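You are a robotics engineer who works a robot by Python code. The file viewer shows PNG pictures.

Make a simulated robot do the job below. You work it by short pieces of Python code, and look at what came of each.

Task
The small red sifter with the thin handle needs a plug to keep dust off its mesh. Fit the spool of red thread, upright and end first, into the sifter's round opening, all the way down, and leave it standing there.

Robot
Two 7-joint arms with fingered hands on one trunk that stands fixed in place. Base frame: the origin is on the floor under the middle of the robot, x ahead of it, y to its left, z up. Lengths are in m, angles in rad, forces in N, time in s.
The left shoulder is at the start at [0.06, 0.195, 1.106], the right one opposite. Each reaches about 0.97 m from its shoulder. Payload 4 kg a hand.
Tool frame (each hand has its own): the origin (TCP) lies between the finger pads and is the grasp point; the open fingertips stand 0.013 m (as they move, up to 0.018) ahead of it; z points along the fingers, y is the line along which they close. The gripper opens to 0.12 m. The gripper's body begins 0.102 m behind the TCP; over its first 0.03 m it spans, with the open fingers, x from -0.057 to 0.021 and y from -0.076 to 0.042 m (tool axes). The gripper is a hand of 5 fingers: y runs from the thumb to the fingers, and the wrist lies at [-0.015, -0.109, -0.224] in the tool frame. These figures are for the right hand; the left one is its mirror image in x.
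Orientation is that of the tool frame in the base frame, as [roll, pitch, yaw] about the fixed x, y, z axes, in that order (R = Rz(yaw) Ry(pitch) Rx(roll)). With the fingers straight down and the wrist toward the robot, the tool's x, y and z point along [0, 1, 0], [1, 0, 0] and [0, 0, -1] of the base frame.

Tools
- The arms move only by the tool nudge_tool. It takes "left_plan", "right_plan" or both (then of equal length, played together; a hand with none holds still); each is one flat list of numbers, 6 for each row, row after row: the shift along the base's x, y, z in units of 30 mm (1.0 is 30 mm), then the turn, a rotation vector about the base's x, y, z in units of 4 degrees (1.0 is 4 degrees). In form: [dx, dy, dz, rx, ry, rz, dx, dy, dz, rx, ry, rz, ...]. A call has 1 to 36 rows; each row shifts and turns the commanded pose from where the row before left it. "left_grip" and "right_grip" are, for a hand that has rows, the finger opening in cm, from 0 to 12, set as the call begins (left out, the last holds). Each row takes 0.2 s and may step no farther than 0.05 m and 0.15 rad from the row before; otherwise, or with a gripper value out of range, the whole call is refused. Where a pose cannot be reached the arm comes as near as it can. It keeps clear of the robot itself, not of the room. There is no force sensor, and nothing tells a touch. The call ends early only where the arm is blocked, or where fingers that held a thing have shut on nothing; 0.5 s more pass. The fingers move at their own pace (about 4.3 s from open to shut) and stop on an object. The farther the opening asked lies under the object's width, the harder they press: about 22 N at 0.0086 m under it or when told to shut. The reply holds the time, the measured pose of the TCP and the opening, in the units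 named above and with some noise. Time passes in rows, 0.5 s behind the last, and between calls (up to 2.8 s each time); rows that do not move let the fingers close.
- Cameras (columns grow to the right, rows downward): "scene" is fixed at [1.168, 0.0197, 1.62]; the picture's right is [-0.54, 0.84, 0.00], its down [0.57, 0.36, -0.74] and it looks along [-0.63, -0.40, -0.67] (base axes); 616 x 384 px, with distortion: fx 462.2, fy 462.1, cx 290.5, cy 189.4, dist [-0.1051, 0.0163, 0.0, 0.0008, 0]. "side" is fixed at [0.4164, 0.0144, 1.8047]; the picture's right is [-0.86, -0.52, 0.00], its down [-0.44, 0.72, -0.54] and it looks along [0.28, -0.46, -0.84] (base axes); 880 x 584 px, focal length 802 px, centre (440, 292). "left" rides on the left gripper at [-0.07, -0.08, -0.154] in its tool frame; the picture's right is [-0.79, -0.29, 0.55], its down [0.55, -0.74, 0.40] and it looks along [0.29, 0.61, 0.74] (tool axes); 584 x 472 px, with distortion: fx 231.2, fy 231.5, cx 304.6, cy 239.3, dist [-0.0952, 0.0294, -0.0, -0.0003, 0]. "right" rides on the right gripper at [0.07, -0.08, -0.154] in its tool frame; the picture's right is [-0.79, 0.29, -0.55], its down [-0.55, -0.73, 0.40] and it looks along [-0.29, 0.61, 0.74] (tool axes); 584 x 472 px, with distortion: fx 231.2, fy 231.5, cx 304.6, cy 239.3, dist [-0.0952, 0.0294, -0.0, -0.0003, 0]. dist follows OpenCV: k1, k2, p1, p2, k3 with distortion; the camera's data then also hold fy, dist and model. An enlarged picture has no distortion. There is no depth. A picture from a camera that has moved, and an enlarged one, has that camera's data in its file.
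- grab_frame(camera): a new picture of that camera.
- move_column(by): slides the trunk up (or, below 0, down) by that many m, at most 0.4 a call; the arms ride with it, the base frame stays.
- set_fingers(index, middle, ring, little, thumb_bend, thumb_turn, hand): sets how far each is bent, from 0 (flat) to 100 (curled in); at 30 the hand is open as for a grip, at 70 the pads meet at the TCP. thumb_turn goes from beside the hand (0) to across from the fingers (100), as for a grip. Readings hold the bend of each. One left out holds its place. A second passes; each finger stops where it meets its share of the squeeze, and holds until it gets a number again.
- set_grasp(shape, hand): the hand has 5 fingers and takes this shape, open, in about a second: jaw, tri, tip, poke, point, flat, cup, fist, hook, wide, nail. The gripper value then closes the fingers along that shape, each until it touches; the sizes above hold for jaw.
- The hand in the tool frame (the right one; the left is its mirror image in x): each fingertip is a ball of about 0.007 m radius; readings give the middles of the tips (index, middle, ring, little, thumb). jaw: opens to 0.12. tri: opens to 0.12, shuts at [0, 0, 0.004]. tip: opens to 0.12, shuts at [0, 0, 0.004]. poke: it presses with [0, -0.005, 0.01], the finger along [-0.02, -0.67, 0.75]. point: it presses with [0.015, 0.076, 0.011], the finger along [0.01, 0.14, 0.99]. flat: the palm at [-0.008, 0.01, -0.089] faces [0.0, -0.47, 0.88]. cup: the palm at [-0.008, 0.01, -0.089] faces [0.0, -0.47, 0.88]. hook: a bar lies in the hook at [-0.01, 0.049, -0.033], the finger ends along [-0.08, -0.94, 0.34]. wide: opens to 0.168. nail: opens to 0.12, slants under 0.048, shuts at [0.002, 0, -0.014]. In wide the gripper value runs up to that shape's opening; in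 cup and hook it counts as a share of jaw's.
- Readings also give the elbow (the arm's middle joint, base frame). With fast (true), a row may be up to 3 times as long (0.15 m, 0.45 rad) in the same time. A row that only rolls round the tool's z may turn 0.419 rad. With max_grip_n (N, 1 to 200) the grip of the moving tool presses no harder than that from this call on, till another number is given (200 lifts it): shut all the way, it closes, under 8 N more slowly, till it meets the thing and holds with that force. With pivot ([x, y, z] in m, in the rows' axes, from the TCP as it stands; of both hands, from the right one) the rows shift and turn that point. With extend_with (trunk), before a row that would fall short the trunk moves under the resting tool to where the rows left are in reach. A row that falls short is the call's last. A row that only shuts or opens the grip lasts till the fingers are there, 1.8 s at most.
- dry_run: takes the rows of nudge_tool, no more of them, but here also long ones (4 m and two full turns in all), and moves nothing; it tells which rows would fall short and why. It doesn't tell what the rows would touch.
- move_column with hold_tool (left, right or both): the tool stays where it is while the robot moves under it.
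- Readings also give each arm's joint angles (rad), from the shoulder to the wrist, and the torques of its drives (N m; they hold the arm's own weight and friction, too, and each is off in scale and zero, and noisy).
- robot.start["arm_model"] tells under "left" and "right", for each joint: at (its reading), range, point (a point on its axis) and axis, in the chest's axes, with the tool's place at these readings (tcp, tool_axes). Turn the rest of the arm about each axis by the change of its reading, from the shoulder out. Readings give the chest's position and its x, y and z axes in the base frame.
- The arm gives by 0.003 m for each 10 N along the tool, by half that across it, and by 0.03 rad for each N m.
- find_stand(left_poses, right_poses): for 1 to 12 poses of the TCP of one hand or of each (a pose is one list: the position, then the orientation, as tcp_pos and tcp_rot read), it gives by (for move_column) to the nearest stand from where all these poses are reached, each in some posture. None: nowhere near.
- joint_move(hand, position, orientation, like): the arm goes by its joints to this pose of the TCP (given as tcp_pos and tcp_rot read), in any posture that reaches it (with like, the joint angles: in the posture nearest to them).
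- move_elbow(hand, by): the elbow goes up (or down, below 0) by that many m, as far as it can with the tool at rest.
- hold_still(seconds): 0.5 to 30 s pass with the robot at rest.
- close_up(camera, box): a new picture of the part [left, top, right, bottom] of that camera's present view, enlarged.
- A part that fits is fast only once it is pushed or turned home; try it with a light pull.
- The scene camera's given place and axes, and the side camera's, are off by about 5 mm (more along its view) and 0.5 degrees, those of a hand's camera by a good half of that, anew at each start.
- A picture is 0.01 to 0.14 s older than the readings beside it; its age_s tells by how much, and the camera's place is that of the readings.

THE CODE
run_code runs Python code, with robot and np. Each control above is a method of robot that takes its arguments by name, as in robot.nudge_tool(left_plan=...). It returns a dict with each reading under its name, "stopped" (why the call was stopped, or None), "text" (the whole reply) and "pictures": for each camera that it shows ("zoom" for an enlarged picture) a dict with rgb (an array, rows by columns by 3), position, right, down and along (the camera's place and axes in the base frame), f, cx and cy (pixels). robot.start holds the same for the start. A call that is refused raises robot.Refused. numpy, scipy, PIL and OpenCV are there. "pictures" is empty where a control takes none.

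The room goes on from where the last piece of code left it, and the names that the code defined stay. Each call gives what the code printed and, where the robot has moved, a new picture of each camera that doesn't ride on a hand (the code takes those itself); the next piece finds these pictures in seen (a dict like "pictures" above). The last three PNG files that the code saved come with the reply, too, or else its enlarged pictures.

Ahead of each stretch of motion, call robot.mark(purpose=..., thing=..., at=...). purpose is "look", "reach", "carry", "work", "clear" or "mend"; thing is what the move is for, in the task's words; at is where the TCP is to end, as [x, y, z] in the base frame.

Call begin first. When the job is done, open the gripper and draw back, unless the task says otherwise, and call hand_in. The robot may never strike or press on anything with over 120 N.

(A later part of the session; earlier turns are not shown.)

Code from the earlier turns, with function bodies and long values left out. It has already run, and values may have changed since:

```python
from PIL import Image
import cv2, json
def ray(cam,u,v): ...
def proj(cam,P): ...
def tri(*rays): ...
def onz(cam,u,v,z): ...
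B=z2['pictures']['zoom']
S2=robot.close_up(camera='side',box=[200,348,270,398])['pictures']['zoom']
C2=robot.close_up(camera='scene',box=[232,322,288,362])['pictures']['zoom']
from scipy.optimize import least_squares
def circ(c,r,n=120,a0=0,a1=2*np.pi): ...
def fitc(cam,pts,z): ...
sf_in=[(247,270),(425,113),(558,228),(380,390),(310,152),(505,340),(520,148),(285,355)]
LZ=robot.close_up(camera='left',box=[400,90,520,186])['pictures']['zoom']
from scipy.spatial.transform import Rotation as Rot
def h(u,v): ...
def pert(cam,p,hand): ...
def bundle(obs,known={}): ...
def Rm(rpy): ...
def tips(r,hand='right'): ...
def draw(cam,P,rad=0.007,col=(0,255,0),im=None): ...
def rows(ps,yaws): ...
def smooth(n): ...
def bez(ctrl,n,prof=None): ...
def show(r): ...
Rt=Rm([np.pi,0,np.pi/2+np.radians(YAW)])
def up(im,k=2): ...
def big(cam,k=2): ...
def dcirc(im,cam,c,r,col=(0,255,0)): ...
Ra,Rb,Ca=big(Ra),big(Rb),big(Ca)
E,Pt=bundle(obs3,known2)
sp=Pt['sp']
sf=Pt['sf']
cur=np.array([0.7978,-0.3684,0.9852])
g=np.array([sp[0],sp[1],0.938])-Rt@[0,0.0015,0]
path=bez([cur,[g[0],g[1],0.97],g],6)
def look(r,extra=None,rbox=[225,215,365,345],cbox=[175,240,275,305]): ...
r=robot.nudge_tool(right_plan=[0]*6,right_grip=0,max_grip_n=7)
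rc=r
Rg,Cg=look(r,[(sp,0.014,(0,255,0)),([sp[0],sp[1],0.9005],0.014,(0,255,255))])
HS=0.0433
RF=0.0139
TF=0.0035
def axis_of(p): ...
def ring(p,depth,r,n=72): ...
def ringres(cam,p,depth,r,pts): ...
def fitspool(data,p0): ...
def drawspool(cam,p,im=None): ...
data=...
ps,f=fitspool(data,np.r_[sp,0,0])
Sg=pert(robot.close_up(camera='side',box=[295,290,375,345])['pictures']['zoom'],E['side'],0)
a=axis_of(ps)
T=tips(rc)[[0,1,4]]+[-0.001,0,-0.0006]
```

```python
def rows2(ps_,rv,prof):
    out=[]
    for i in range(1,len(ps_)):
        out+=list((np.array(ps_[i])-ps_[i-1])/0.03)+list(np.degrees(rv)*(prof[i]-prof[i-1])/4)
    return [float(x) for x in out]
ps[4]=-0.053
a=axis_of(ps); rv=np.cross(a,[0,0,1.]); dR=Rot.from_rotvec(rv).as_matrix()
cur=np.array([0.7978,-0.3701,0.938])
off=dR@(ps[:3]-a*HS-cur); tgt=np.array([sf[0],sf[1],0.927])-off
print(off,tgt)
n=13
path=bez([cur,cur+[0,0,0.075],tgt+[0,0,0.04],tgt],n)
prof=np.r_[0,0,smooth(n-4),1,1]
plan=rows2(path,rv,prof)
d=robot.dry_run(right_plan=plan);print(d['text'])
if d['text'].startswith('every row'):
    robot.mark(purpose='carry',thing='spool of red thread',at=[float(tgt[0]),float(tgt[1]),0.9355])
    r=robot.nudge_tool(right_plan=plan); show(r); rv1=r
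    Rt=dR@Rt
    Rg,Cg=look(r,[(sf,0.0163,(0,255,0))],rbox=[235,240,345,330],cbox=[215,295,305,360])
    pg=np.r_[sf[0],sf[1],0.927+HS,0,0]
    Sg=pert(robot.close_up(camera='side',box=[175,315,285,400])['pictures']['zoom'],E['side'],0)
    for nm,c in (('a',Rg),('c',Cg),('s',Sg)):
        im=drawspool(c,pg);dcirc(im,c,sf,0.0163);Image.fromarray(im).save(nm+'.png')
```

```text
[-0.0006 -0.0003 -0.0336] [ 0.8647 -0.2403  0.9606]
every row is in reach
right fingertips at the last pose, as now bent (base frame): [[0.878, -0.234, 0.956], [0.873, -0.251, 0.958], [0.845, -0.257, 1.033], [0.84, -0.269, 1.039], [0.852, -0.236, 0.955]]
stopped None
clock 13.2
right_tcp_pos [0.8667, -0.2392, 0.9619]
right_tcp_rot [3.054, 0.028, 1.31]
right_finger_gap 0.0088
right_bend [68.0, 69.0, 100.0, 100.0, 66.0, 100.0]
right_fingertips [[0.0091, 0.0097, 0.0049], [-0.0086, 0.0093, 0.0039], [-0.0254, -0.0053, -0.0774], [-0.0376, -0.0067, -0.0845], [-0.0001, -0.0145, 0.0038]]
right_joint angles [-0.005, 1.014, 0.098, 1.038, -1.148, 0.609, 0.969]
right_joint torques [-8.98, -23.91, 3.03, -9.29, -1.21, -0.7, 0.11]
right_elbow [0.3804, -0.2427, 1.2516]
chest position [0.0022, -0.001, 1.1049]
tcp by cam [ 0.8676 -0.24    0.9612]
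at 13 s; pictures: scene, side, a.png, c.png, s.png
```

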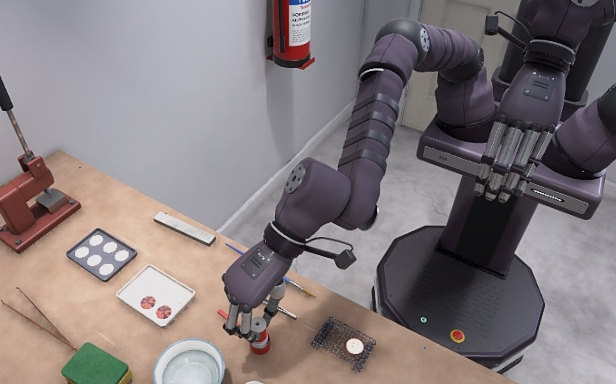

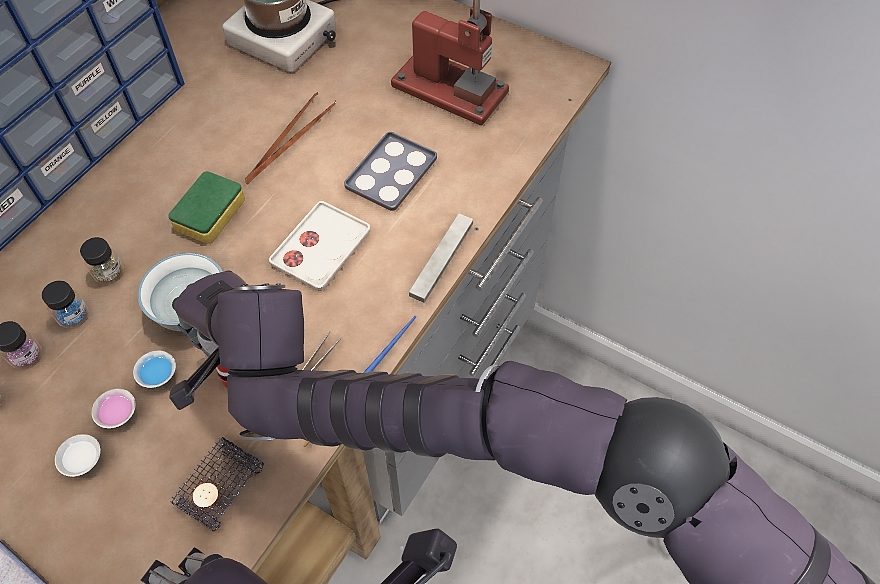

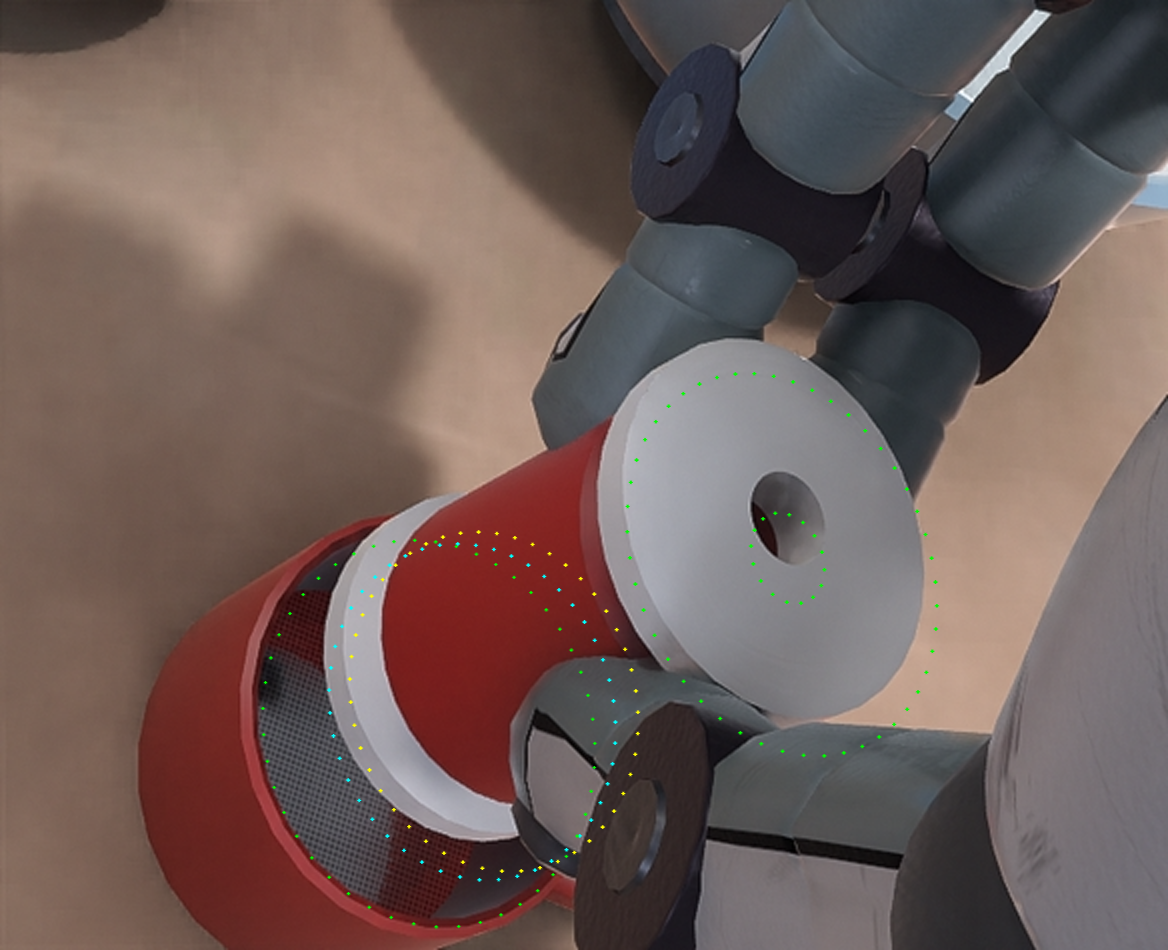

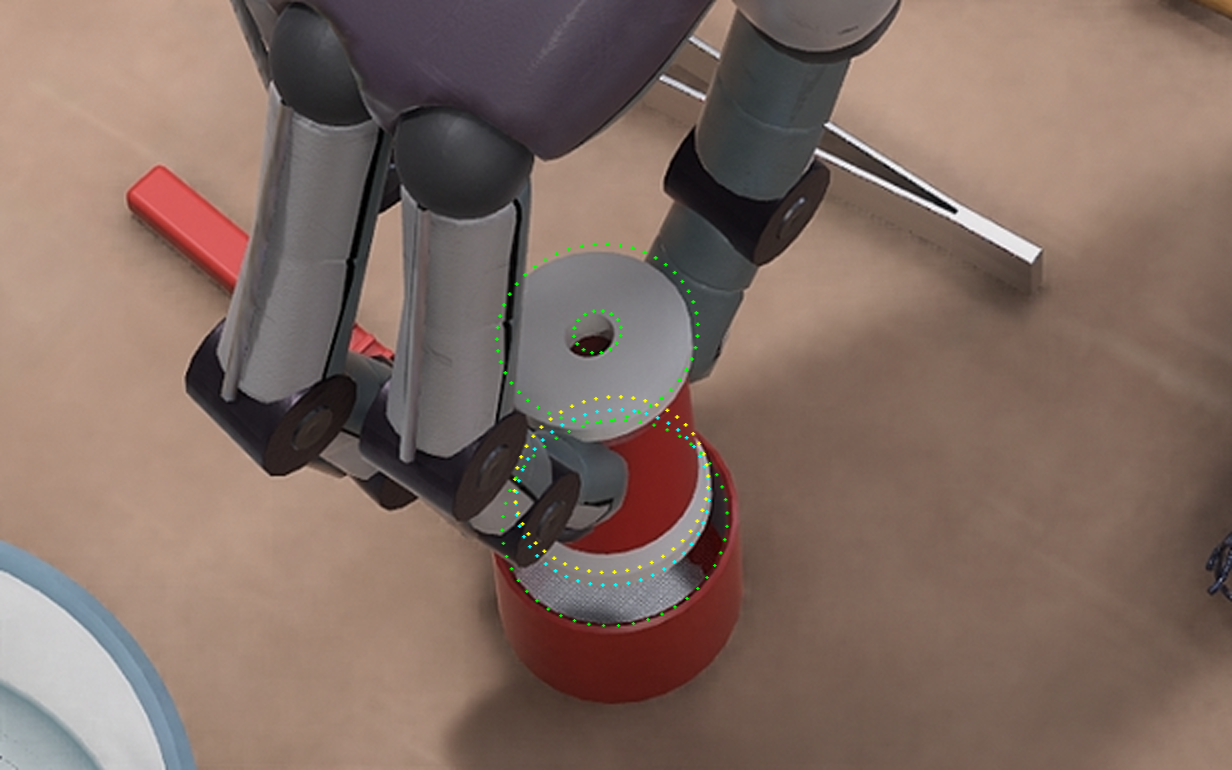

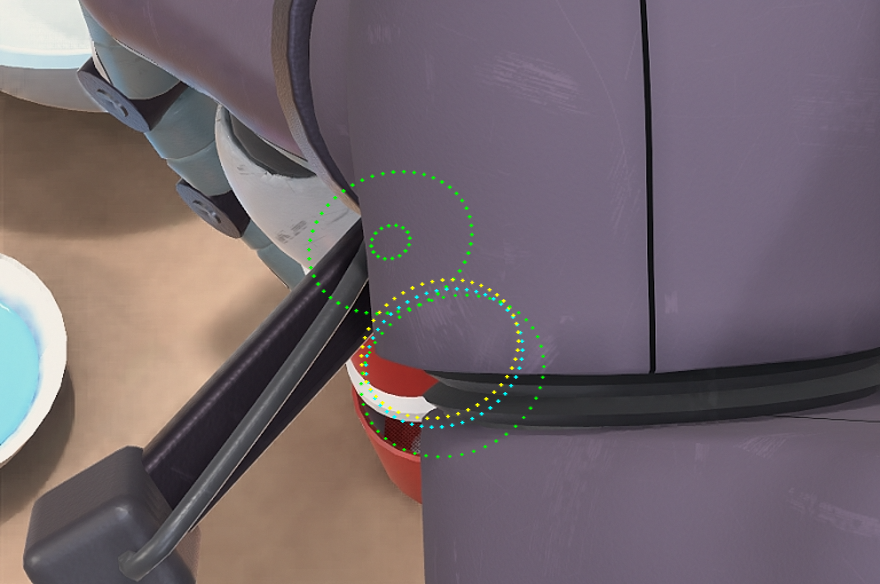

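```python
rimR=[(255,700),(262,640),(290,582),(335,546),(263,765),(287,830),(327,882),(380,915),(440,926),(500,912),(535,886)]
rimC=[(517,575),(545,608),(580,622),(615,626),(660,617),(700,587),(722,550),(729,515)]
fR=fitc(Rg,rimR,sf[2]);fC=fitc(Cg,rimC,sf[2]);print(fR,fC,sf)
fS=fitc(pert(S2,E['side'],0),sf_in,sf[2]);fC0=fitc(pert(C2,E['scene'],0),[(830-616,165),(921-616,82),(1012-616,165),(921-616,249)],sf[2]);print(fS,fC0)
def shift(c,f):
    c=dict(c);c['position']=c['position']+np.r_[sf[:2]-f[0][:2],0];return c
R2,Cc2,Ss2=shift(Rg,fR),shift(Cg,fC),shift(Sg,fS)
RF=0.0138
data=[(R2,0,RF,[(740,338),(924,570),(885,685),(820,717),(623,480),(635,408),(645,595),(870,415),(800,355),(690,660)]),(R2,0,0.0033,[(751,510),(782,471),(825,525),(793,564)]),
(R2,HS,RF,[(324,650),(336,730),(375,795),(430,831),(485,840),(335,585)]),
(Cc2,0,RF,[(600,252),(692,340),(550,262),(660,275),(675,390),(630,421)]),(Cc2,0,0.0033,[(566,336),(590,313),(614,335),(590,357)]),
(Cc2,HS,RF,[(600,583),(560,575),(650,574),(690,545),(711,495)]),
(Ss2,HS,RF,[(352,385),(372,408),(400,420),(420,421)])]
ps2,f=fitspool(data,pg);print(ps2,np.degrees(np.arctan(ps2[3:])),np.round(f,2))
a=axis_of(ps2);bot=ps2[:3]-a*HS;print('bottom',bot,'off',bot-sf)
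T=tips(rv1)[[0,1,4]];print(T,'tips above spool bottom',T[:,2]-bot[2])
for nm,c in (('a',R2),('c',Cc2),('s',Ss2)):
    im=drawspool(c,ps2);dcirc(im,c,sf,0.0162);Image.fromarray(im).save(nm+'.png')
cb=pert(Rb,E['right'],0)
rim=fitc(cb,[(242,385),(290,270),(400,207),(520,193),(660,220),(790,300),(860,440),(820,560),(720,625),(600,640),(430,600),(290,500)],sf[2]);print('rim',rim)
for z in (0.900,0.901,0.902,0.903): print(z,fitc(cb,[(265,465),(330,395),(420,356),(520,345),(620,359),(720,400),(800,470)],z),fitc(cb,[(222,580),(270,680),(370,755),(480,790),(580,798),(690,778),(770,737)],z))
```

```text
(array([ 0.8647, -0.2401,  0.0169]), np.float64(0.00029033212164314773)) (array([ 0.8641, -0.2402,  0.0162]), np.float64(0.00018755379156010568)) [ 0.8641 -0.2406  0.92  ]
(array([ 0.8643, -0.2407,  0.0163]), np.float64(0.00012869349503147678)) (array([ 0.8638, -0.2408,  0.0164]), np.float64(4.86568476794208e-05))
[ 0.8656 -0.2399  0.9715 -0.0002 -0.0104] [-0.0137 -0.5979] [ 0.03 -0.81 -0.31  0.07  0.33  0.47  0.7  -0.63 -0.31  0.56 -0.19  0.42
  0.35 -0.15 -0.01  0.05  0.08 -0.2  -0.36  0.39 -0.08 -0.53  0.29 -0.76
  0.02 -0.    0.92  0.86 -0.8  -0.36 -1.52 -0.77 -1.53 -0.9   0.2   0.94
  0.37 -0.03 -0.37]
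bottom [ 0.8656 -0.2394  0.9282] off [0.0015 0.0011 0.0081]
[[ 0.8788 -0.2331  0.9576]
 [ 0.8737 -0.2501  0.9591]
 [ 0.853  -0.2358  0.9569]] tips above spool bottom [0.0295 0.0309 0.0287]
rim (array([ 0.8645, -0.2406,  0.0165]), np.float64(0.0005417209176621883))
0.9 (array([ 0.8647, -0.2406,  0.0171]), np.float64(6.073237259764802e-05)) (array([ 0.8643, -0.2404,  0.0181]), np.float64(9.150804015564326e-05))
0.901 (array([ 0.8641, -0.2408,  0.017 ]), np.float64(6.04750442625597e-05)) (array([ 0.8638, -0.2406,  0.018 ]), np.float64(9.11203126777102e-05))
0.902 (array([ 0.8636, -0.2409,  0.0169]), np.float64(6.021771591706998e-05)) (array([ 0.8633, -0.2407,  0.0179]), np.float64(9.073258521155592e-05))
0.903 (array([ 0.8631, -0.2411,  0.0169]), np.float64(5.996038757529257e-05)) (array([ 0.8627, -0.2409,  0.0178]), np.float64(9.034485773655454e-05))
at 13 s; pictures: a.png, c.png, s.png
```

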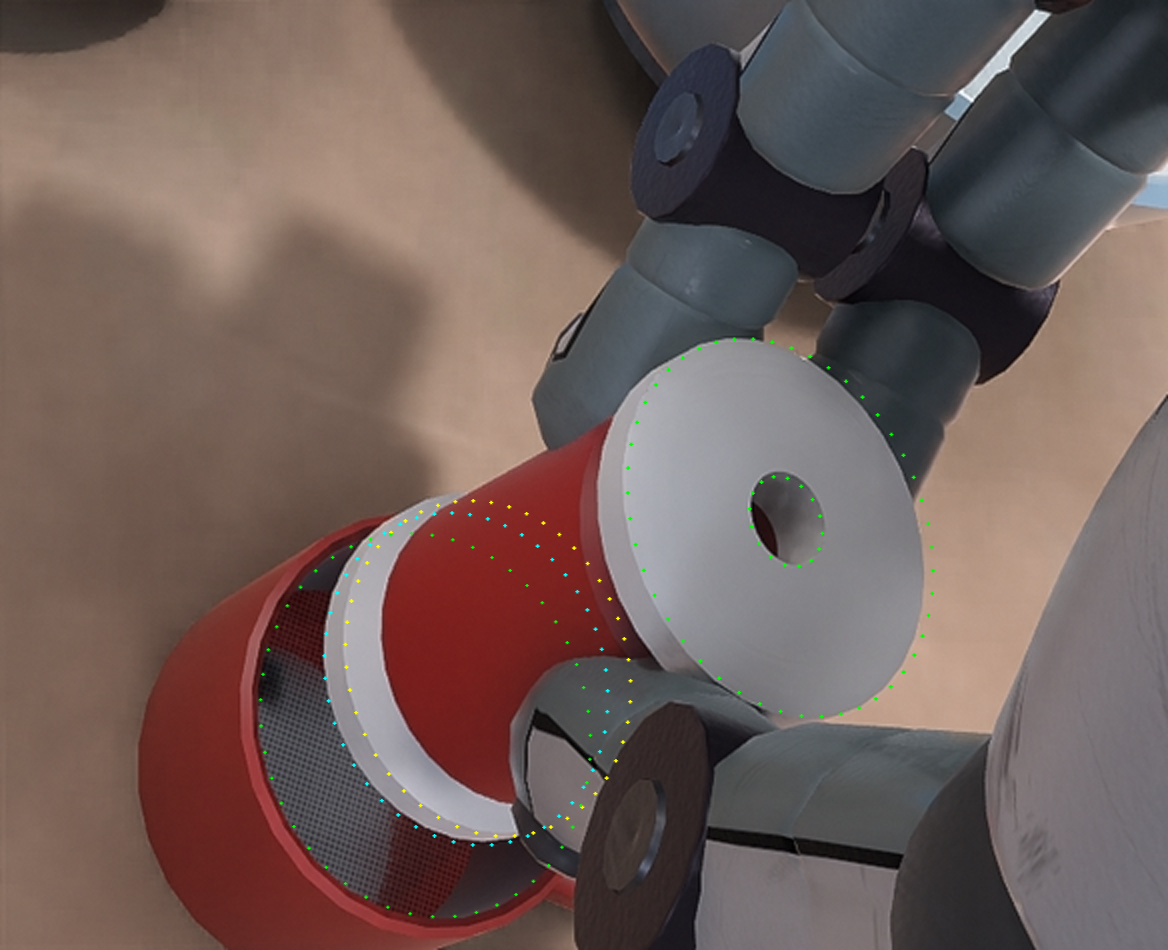

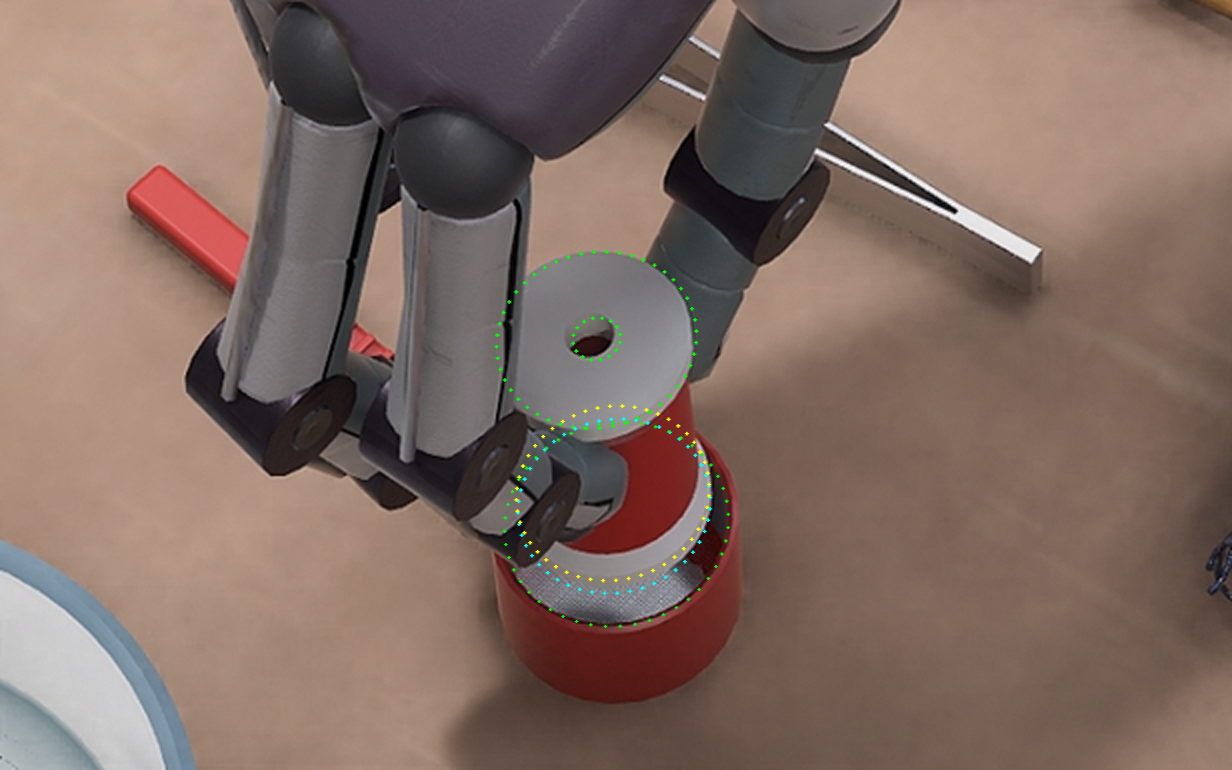

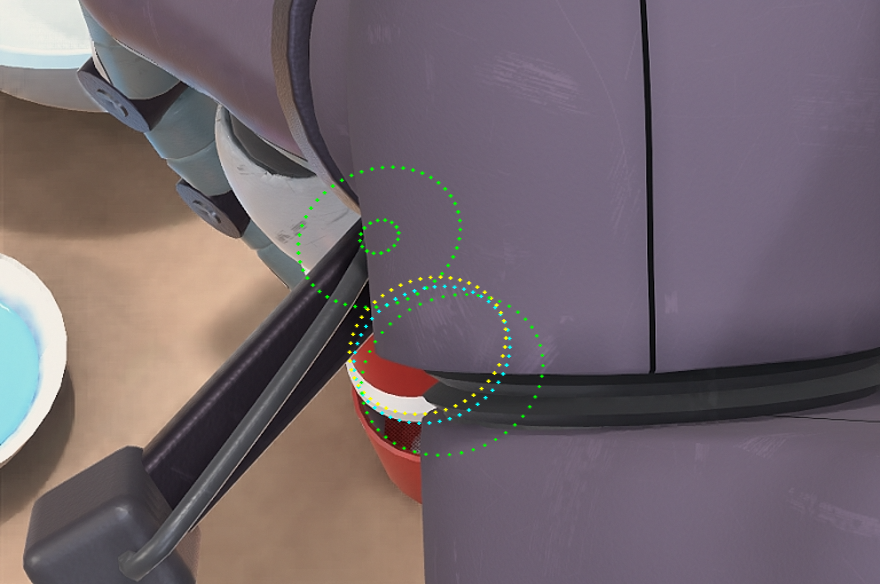

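```python
steps=np.array([[-0.0011,-0.0005,-0.0015],[-0.0006,-0.0003,-0.003],[0,0,-0.004],[0,0,-0.003]])
r=robot.nudge_tool(right_plan=[float(x) for s in steps for x in (*(s/0.03),0,0,0)]); show(r)
Rg,Cg=look(r,[(sf,0.0163,(0,255,0))],rbox=[235,240,345,330],cbox=[225,310,295,360])
Sg=pert(robot.close_up(camera='side',box=[195,340,265,395])['pictures']['zoom'],E['side'],0)
for nm,c in (('a',Rg),('c',Cg),('s',Sg)):
    im=c['rgb'].copy();dcirc(im,c,sf,0.0163);Image.fromarray(im).save(nm+'.png')
```

```text
stopped None
clock 14.4
right_tcp_pos [0.8645, -0.2406, 0.9485]
right_tcp_rot [3.052, 0.028, 1.309]
right_finger_gap 0.0088
right_bend [68.0, 69.0, 100.0, 100.0, 66.0, 100.0]
right_fingertips [[0.0091, 0.0097, 0.0049], [-0.0086, 0.0093, 0.0039], [-0.0254, -0.0053, -0.0774], [-0.0376, -0.0067, -0.0845], [-0.0001, -0.0145, 0.0038]]
right_joint angles [-0.007, 1.014, 0.07, 1.072, -1.166, 0.576, 1.009]
right_joint torques [-9.35, -23.92, 2.75, -8.82, -1.24, -0.66, 0.12]
right_elbow [0.3777, -0.2438, 1.2498]
chest position [0.0022, -0.0011, 1.1049]
tcp by cam [ 0.8634 -0.2398  0.949 ]
at 14 s; pictures: scene, side, a.png, c.png, s.png
```

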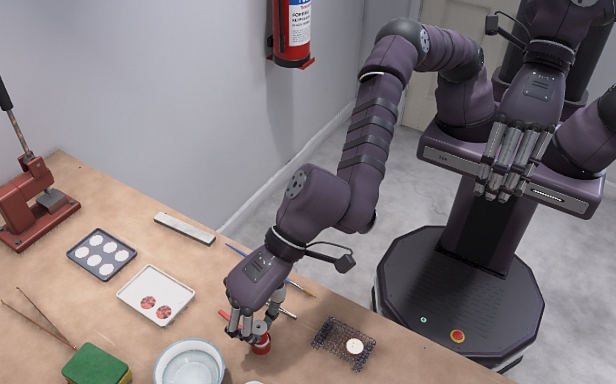

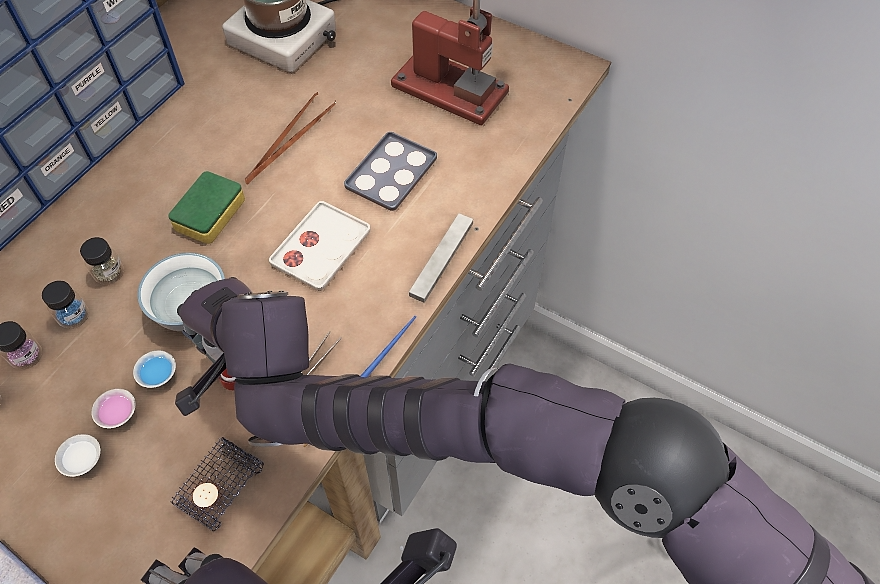

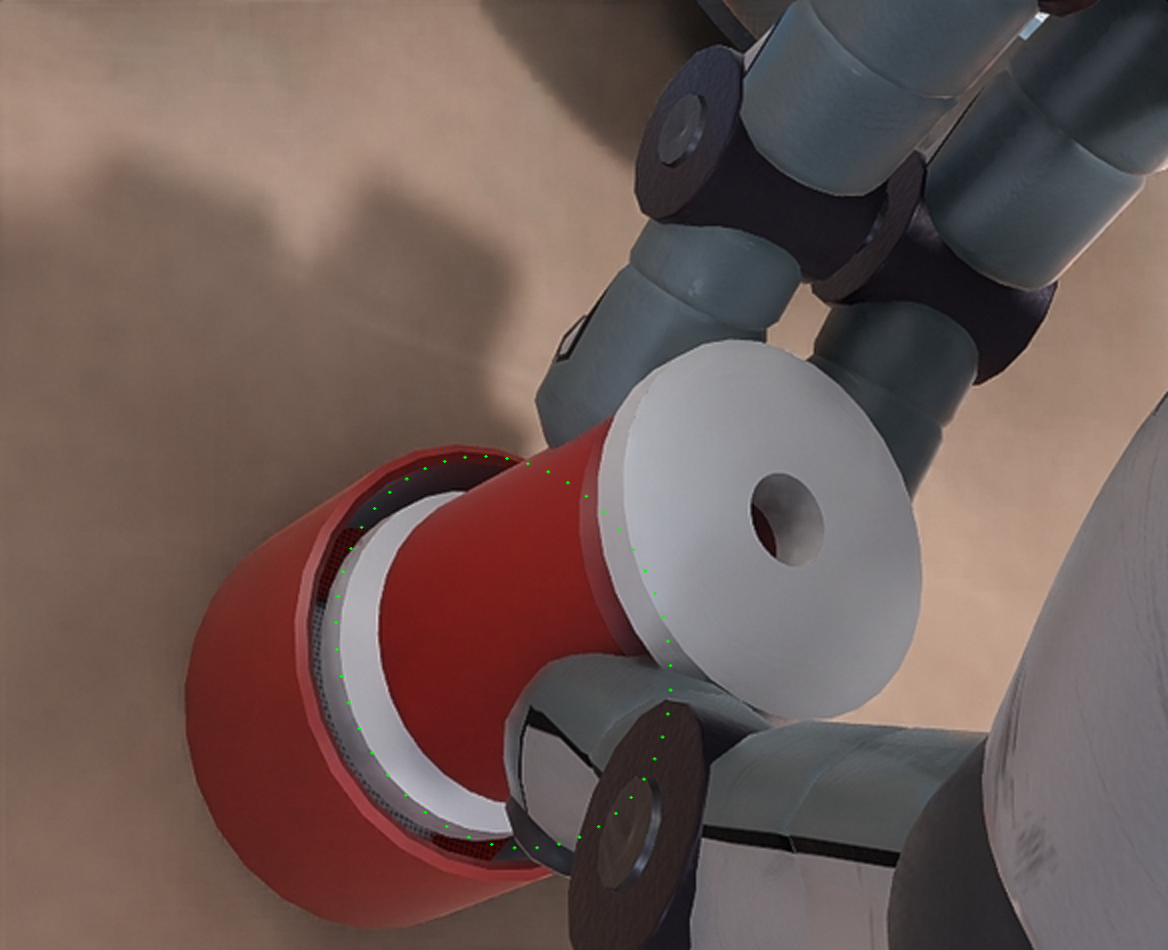

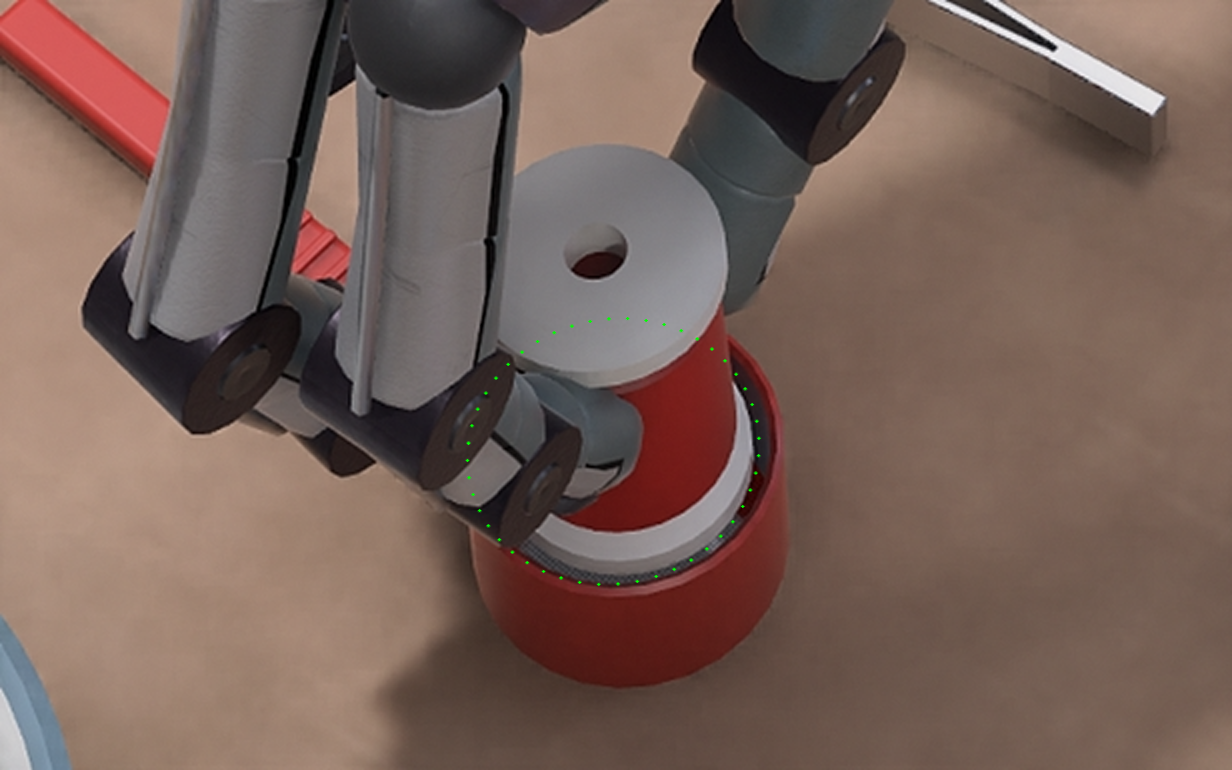

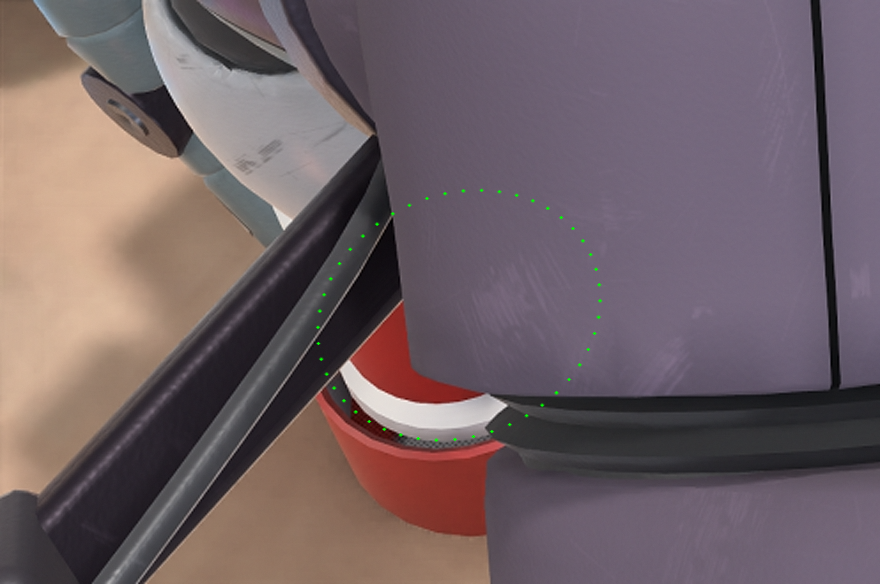

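```python
B2=robot.close_up(camera='scene',box=[195,255,295,365])['pictures']['zoom']
C2b=robot.close_up(camera='scene',box=[232,322,288,362])['pictures']['zoom']
LZ2=robot.close_up(camera='left',box=[400,90,520,186])['pictures']['zoom']
LZ3=robot.close_up(camera='left',box=[396,122,444,166])['pictures']['zoom']
print(LZ2['position'],LZ['position'],LZ2['along'],LZ['along'])
def diffim(a,b):
    ga=a[...,1];gb=b[...,1];return np.stack([ga,gb,gb],-1)
Image.fromarray(np.vstack([np.hstack([diffim(B['rgb'],B2['rgb']),diffim(C2['rgb'],C2b['rgb'])]),np.hstack([B2['rgb'],C2b['rgb']])])).save('a.png')
Image.fromarray(up(diffim(LZ['rgb'],LZ2['rgb']))).save('b.png')
Image.fromarray(up(LZ3['rgb'])).save('c.png')
```

```text
[ 0.4859 -0.0772  1.3495] [ 0.4859 -0.0771  1.3494] [ 0.6111  0.2866 -0.7378] [ 0.6119  0.2864 -0.7372]
at 14 s; pictures: a.png, b.png, c.png
```

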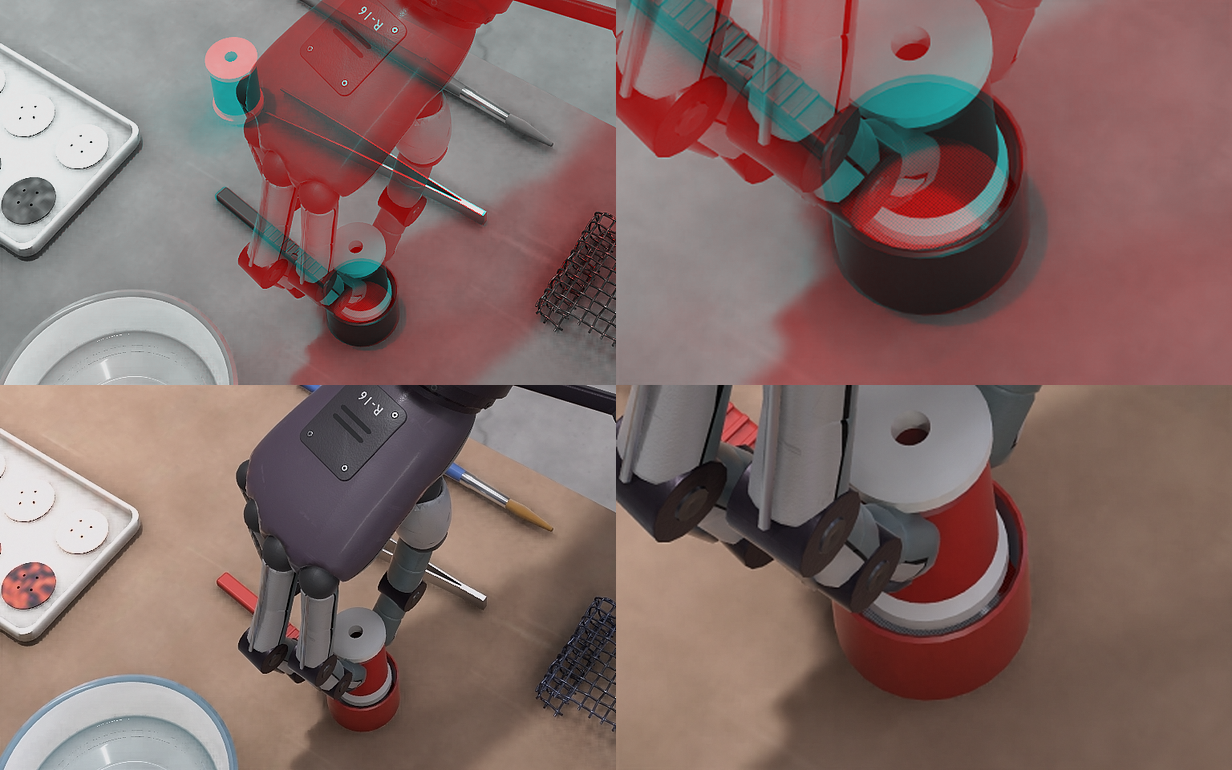

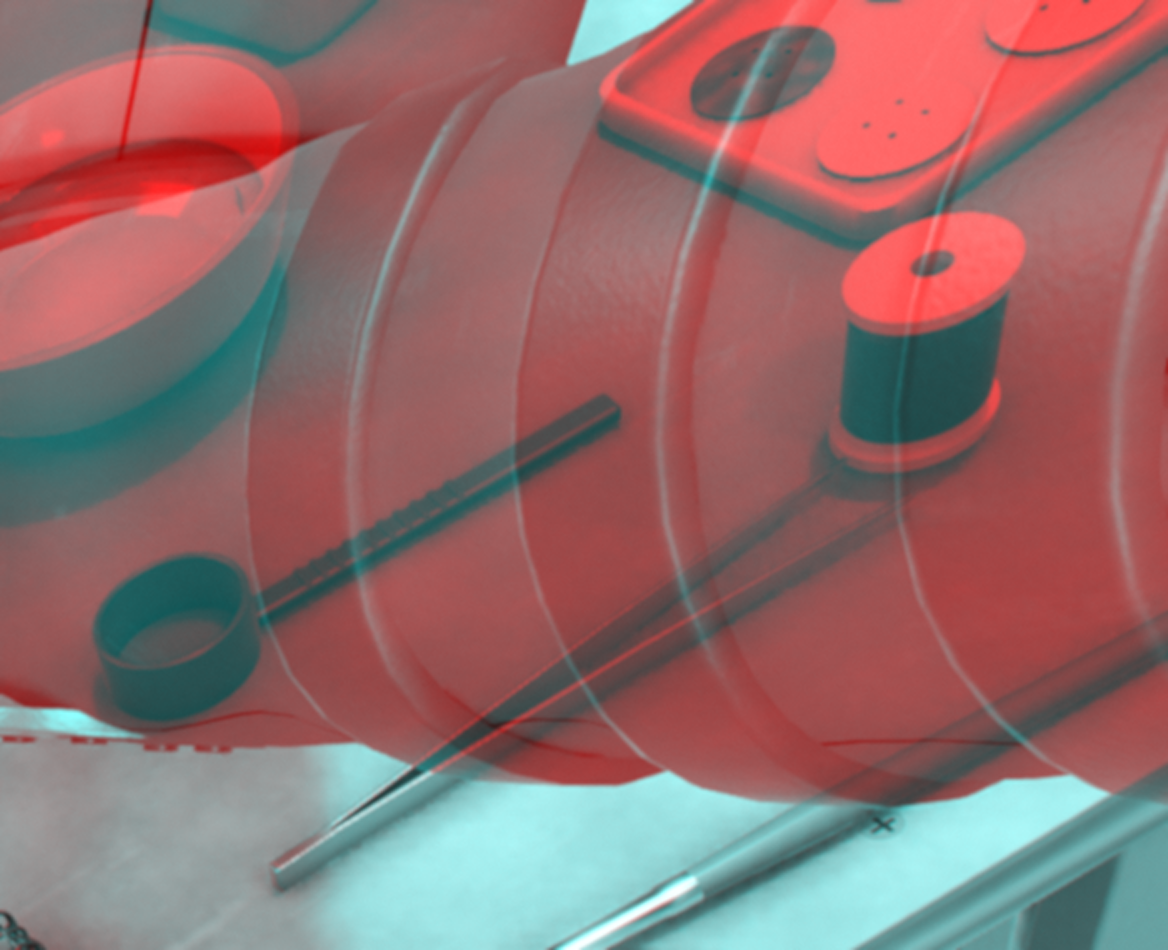

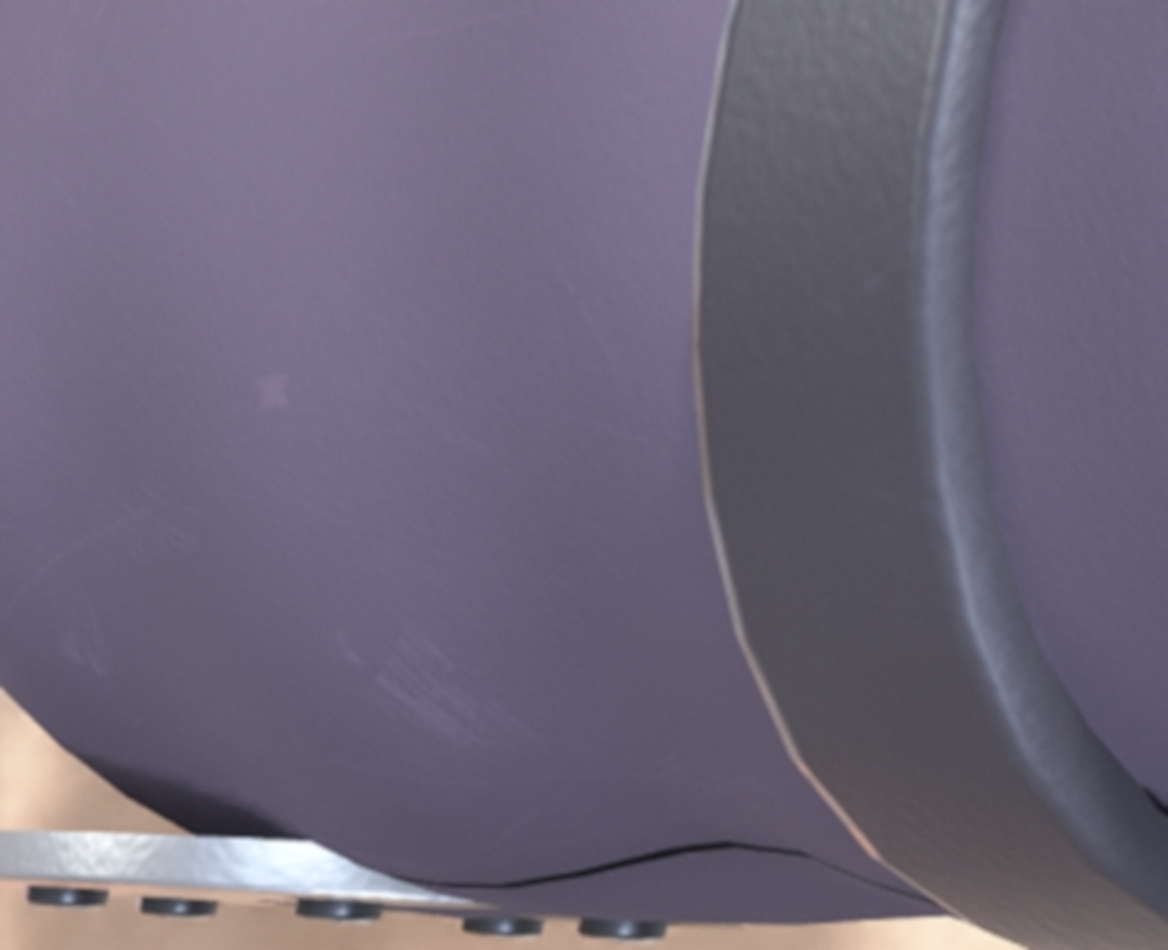

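```python
steps=np.array([[0,0,-0.003],[0,0,-0.004],[0,0,-0.0035],[0,0,-0.0025],[0,0,-0.0015]])
r=robot.nudge_tool(right_plan=[float(x) for s in steps for x in (*(s/0.03),0,0,0)]); show(r)
Rprev,Cprev=Rg,Cg
Rg,Cg=look(r,[(sf,0.0163,(0,255,0))],rbox=[235,240,345,330],cbox=[225,310,295,360])
Sg=pert(robot.close_up(camera='side',box=[195,340,265,395])['pictures']['zoom'],E['side'],0)
for nm,c in (('a',Rg),('c',Cg),('s',Sg)):
    im=c['rgb'].copy();dcirc(im,c,sf,0.0163);Image.fromarray(im).save(nm+'.png')
print(tips(r)[[0,1,4]])
```

```text
stopped None
clock 15.8
right_tcp_pos [0.8644, -0.2398, 0.9369]
right_tcp_rot [3.05, 0.028, 1.309]
right_finger_gap 0.0089
right_bend [68.0, 69.0, 100.0, 100.0, 66.0, 100.0]
right_fingertips [[0.0091, 0.0097, 0.0049], [-0.0086, 0.0093, 0.0039], [-0.0254, -0.0053, -0.0774], [-0.0376, -0.0067, -0.0845], [-0.0001, -0.0145, 0.0038]]
right_joint angles [-0.012, 1.03, 0.045, 1.08, -1.18, 0.548, 1.04]
right_joint torques [-8.1, -20.47, 2.16, -6.73, -0.7, -0.33, 0.08]
right_elbow [0.382, -0.2388, 1.2454]
chest position [0.0018, -0.0009, 1.105]
tcp by cam [ 0.8639 -0.2388  0.9369]
[[ 0.8765 -0.2337  0.9327]
 [ 0.8714 -0.2507  0.9341]
 [ 0.8507 -0.2364  0.9318]]
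at 16 s; pictures: scene, side, a.png, c.png, s.png
```

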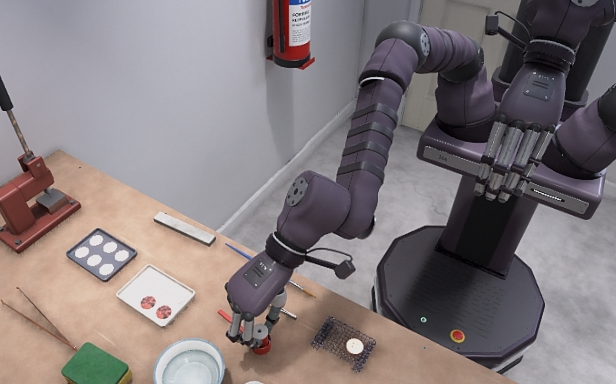

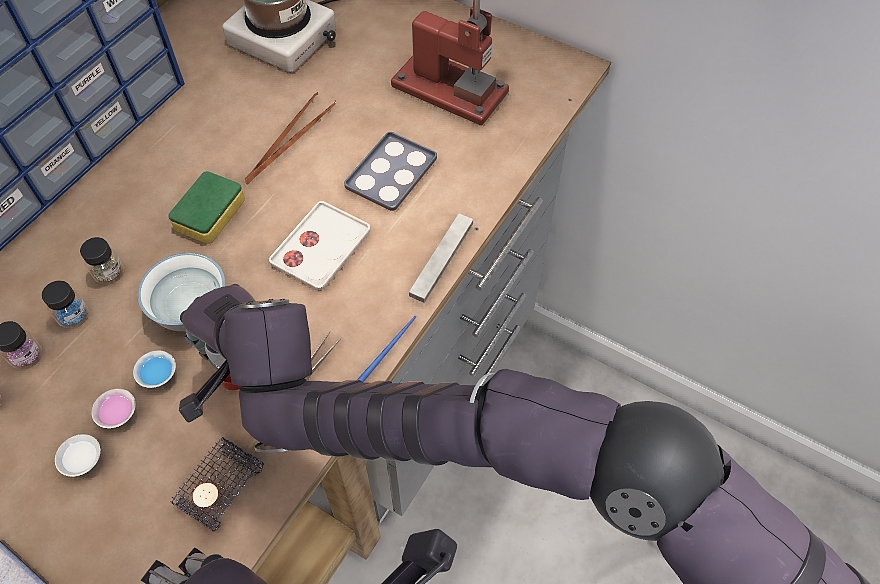

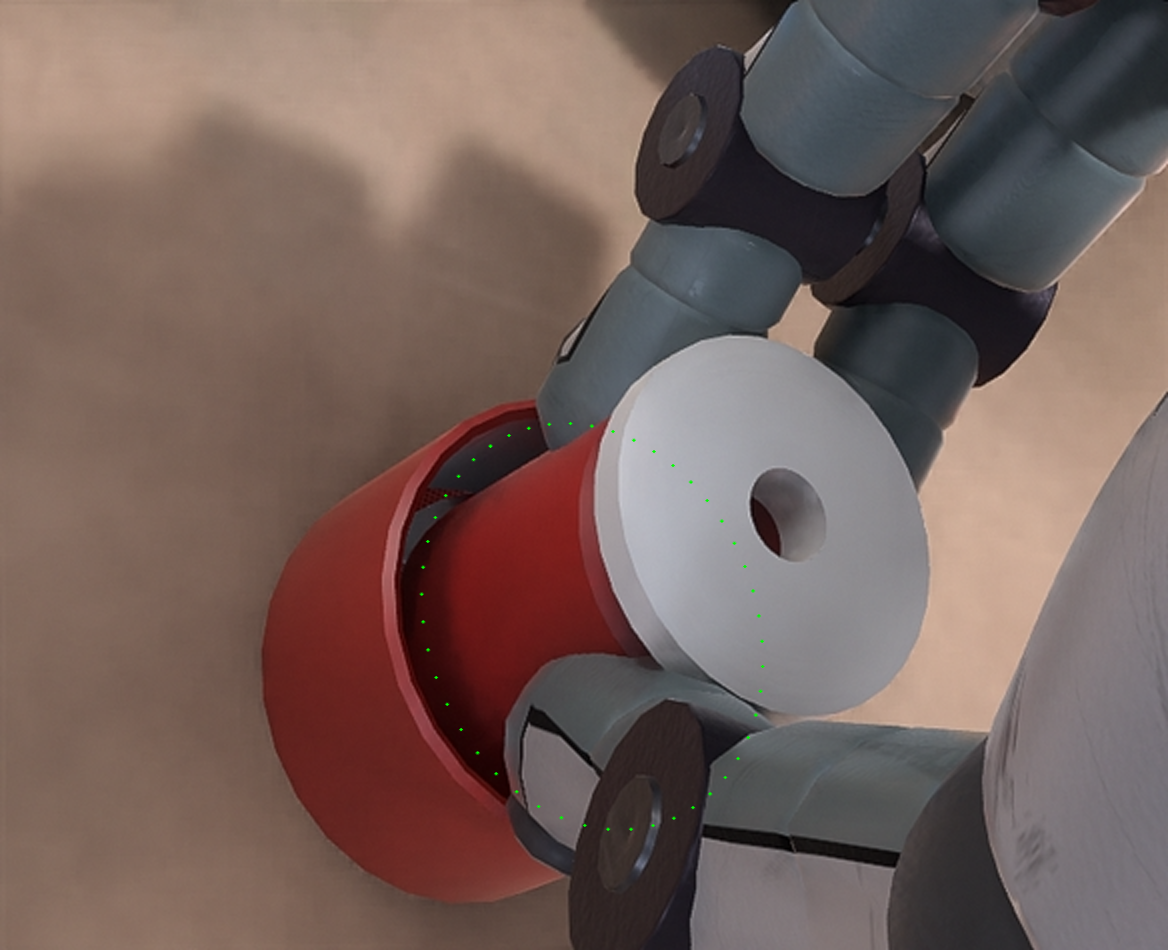

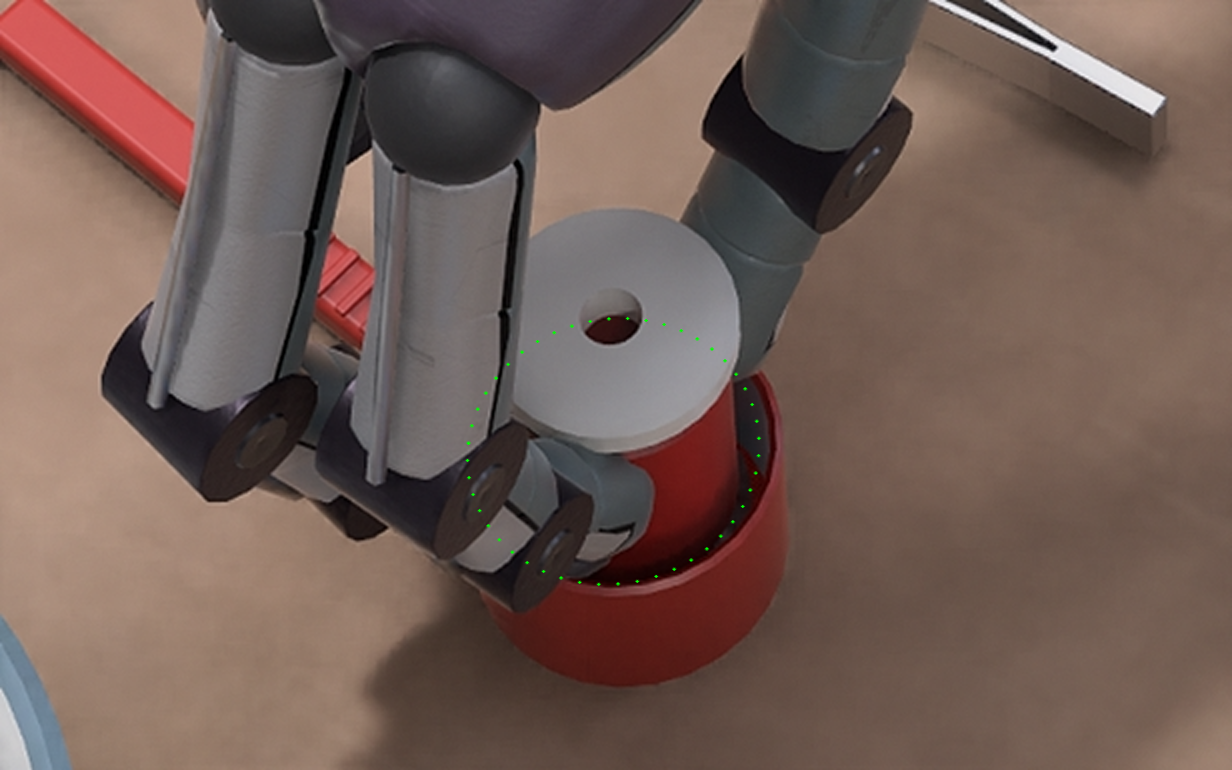

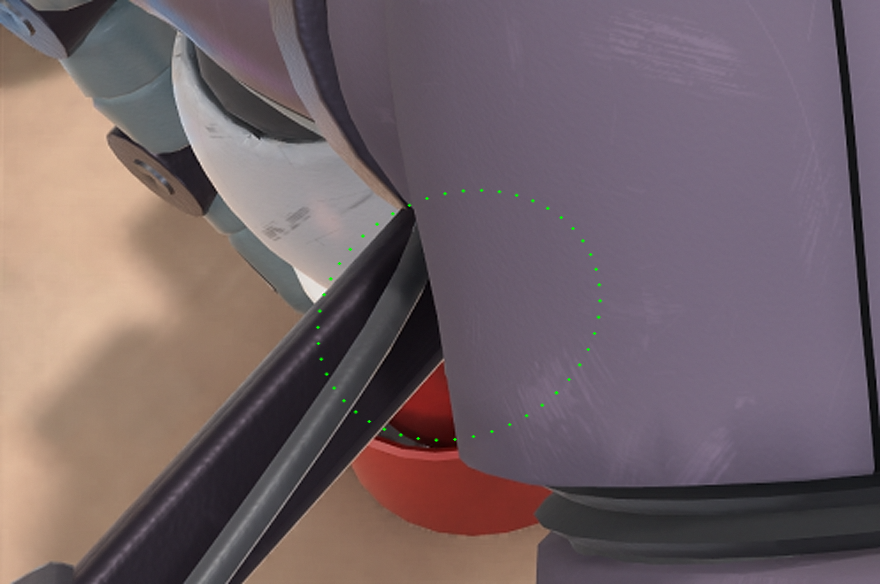

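```python
top,e=tri(ray(Rg,788,514.5),ray(Cg,611,316.5));print(top,e,'top above bench start',top[2]-sp[2])
print('prev',tri(ray(Rprev,787,519),ray(Cprev,596,252)))
print('start same cams',tri(ray(pert(Ra,E['right'],0),479,484),ray(pert(Ca,E['scene'],0),640,504)))
print('rim now',fitc(Cg,[(575,582),(620,587),(680,575),(730,541),(762,490),(772,440),(765,400)],sf[2]),fitc(Rg,[(398,590),(405,535),(425,487),(460,450),(500,424),(403,650),(425,712),(460,760),(500,792)],sf[2]))
```

```text
[ 0.8636 -0.2393  0.9475] [np.float64(0.0004199085202361874), np.float64(0.00041990852023614337)] top above bench start 0.003670178917775102
prev (array([ 0.8631, -0.2411,  0.9583]), [np.float64(0.0003553887852796466), np.float64(0.00035538878527949263)])
start same cams (array([ 0.7991, -0.3709,  0.9435]), [np.float64(2.889797597256709e-05), np.float64(2.889797597276344e-05)])
rim now (array([ 0.8634, -0.2397,  0.0168]), np.float64(0.00015075533073472328)) (array([ 0.8638, -0.2384,  0.0163]), np.float64(0.00020316891258629483))
at 16 s; pictures: none, as the robot has not moved
```

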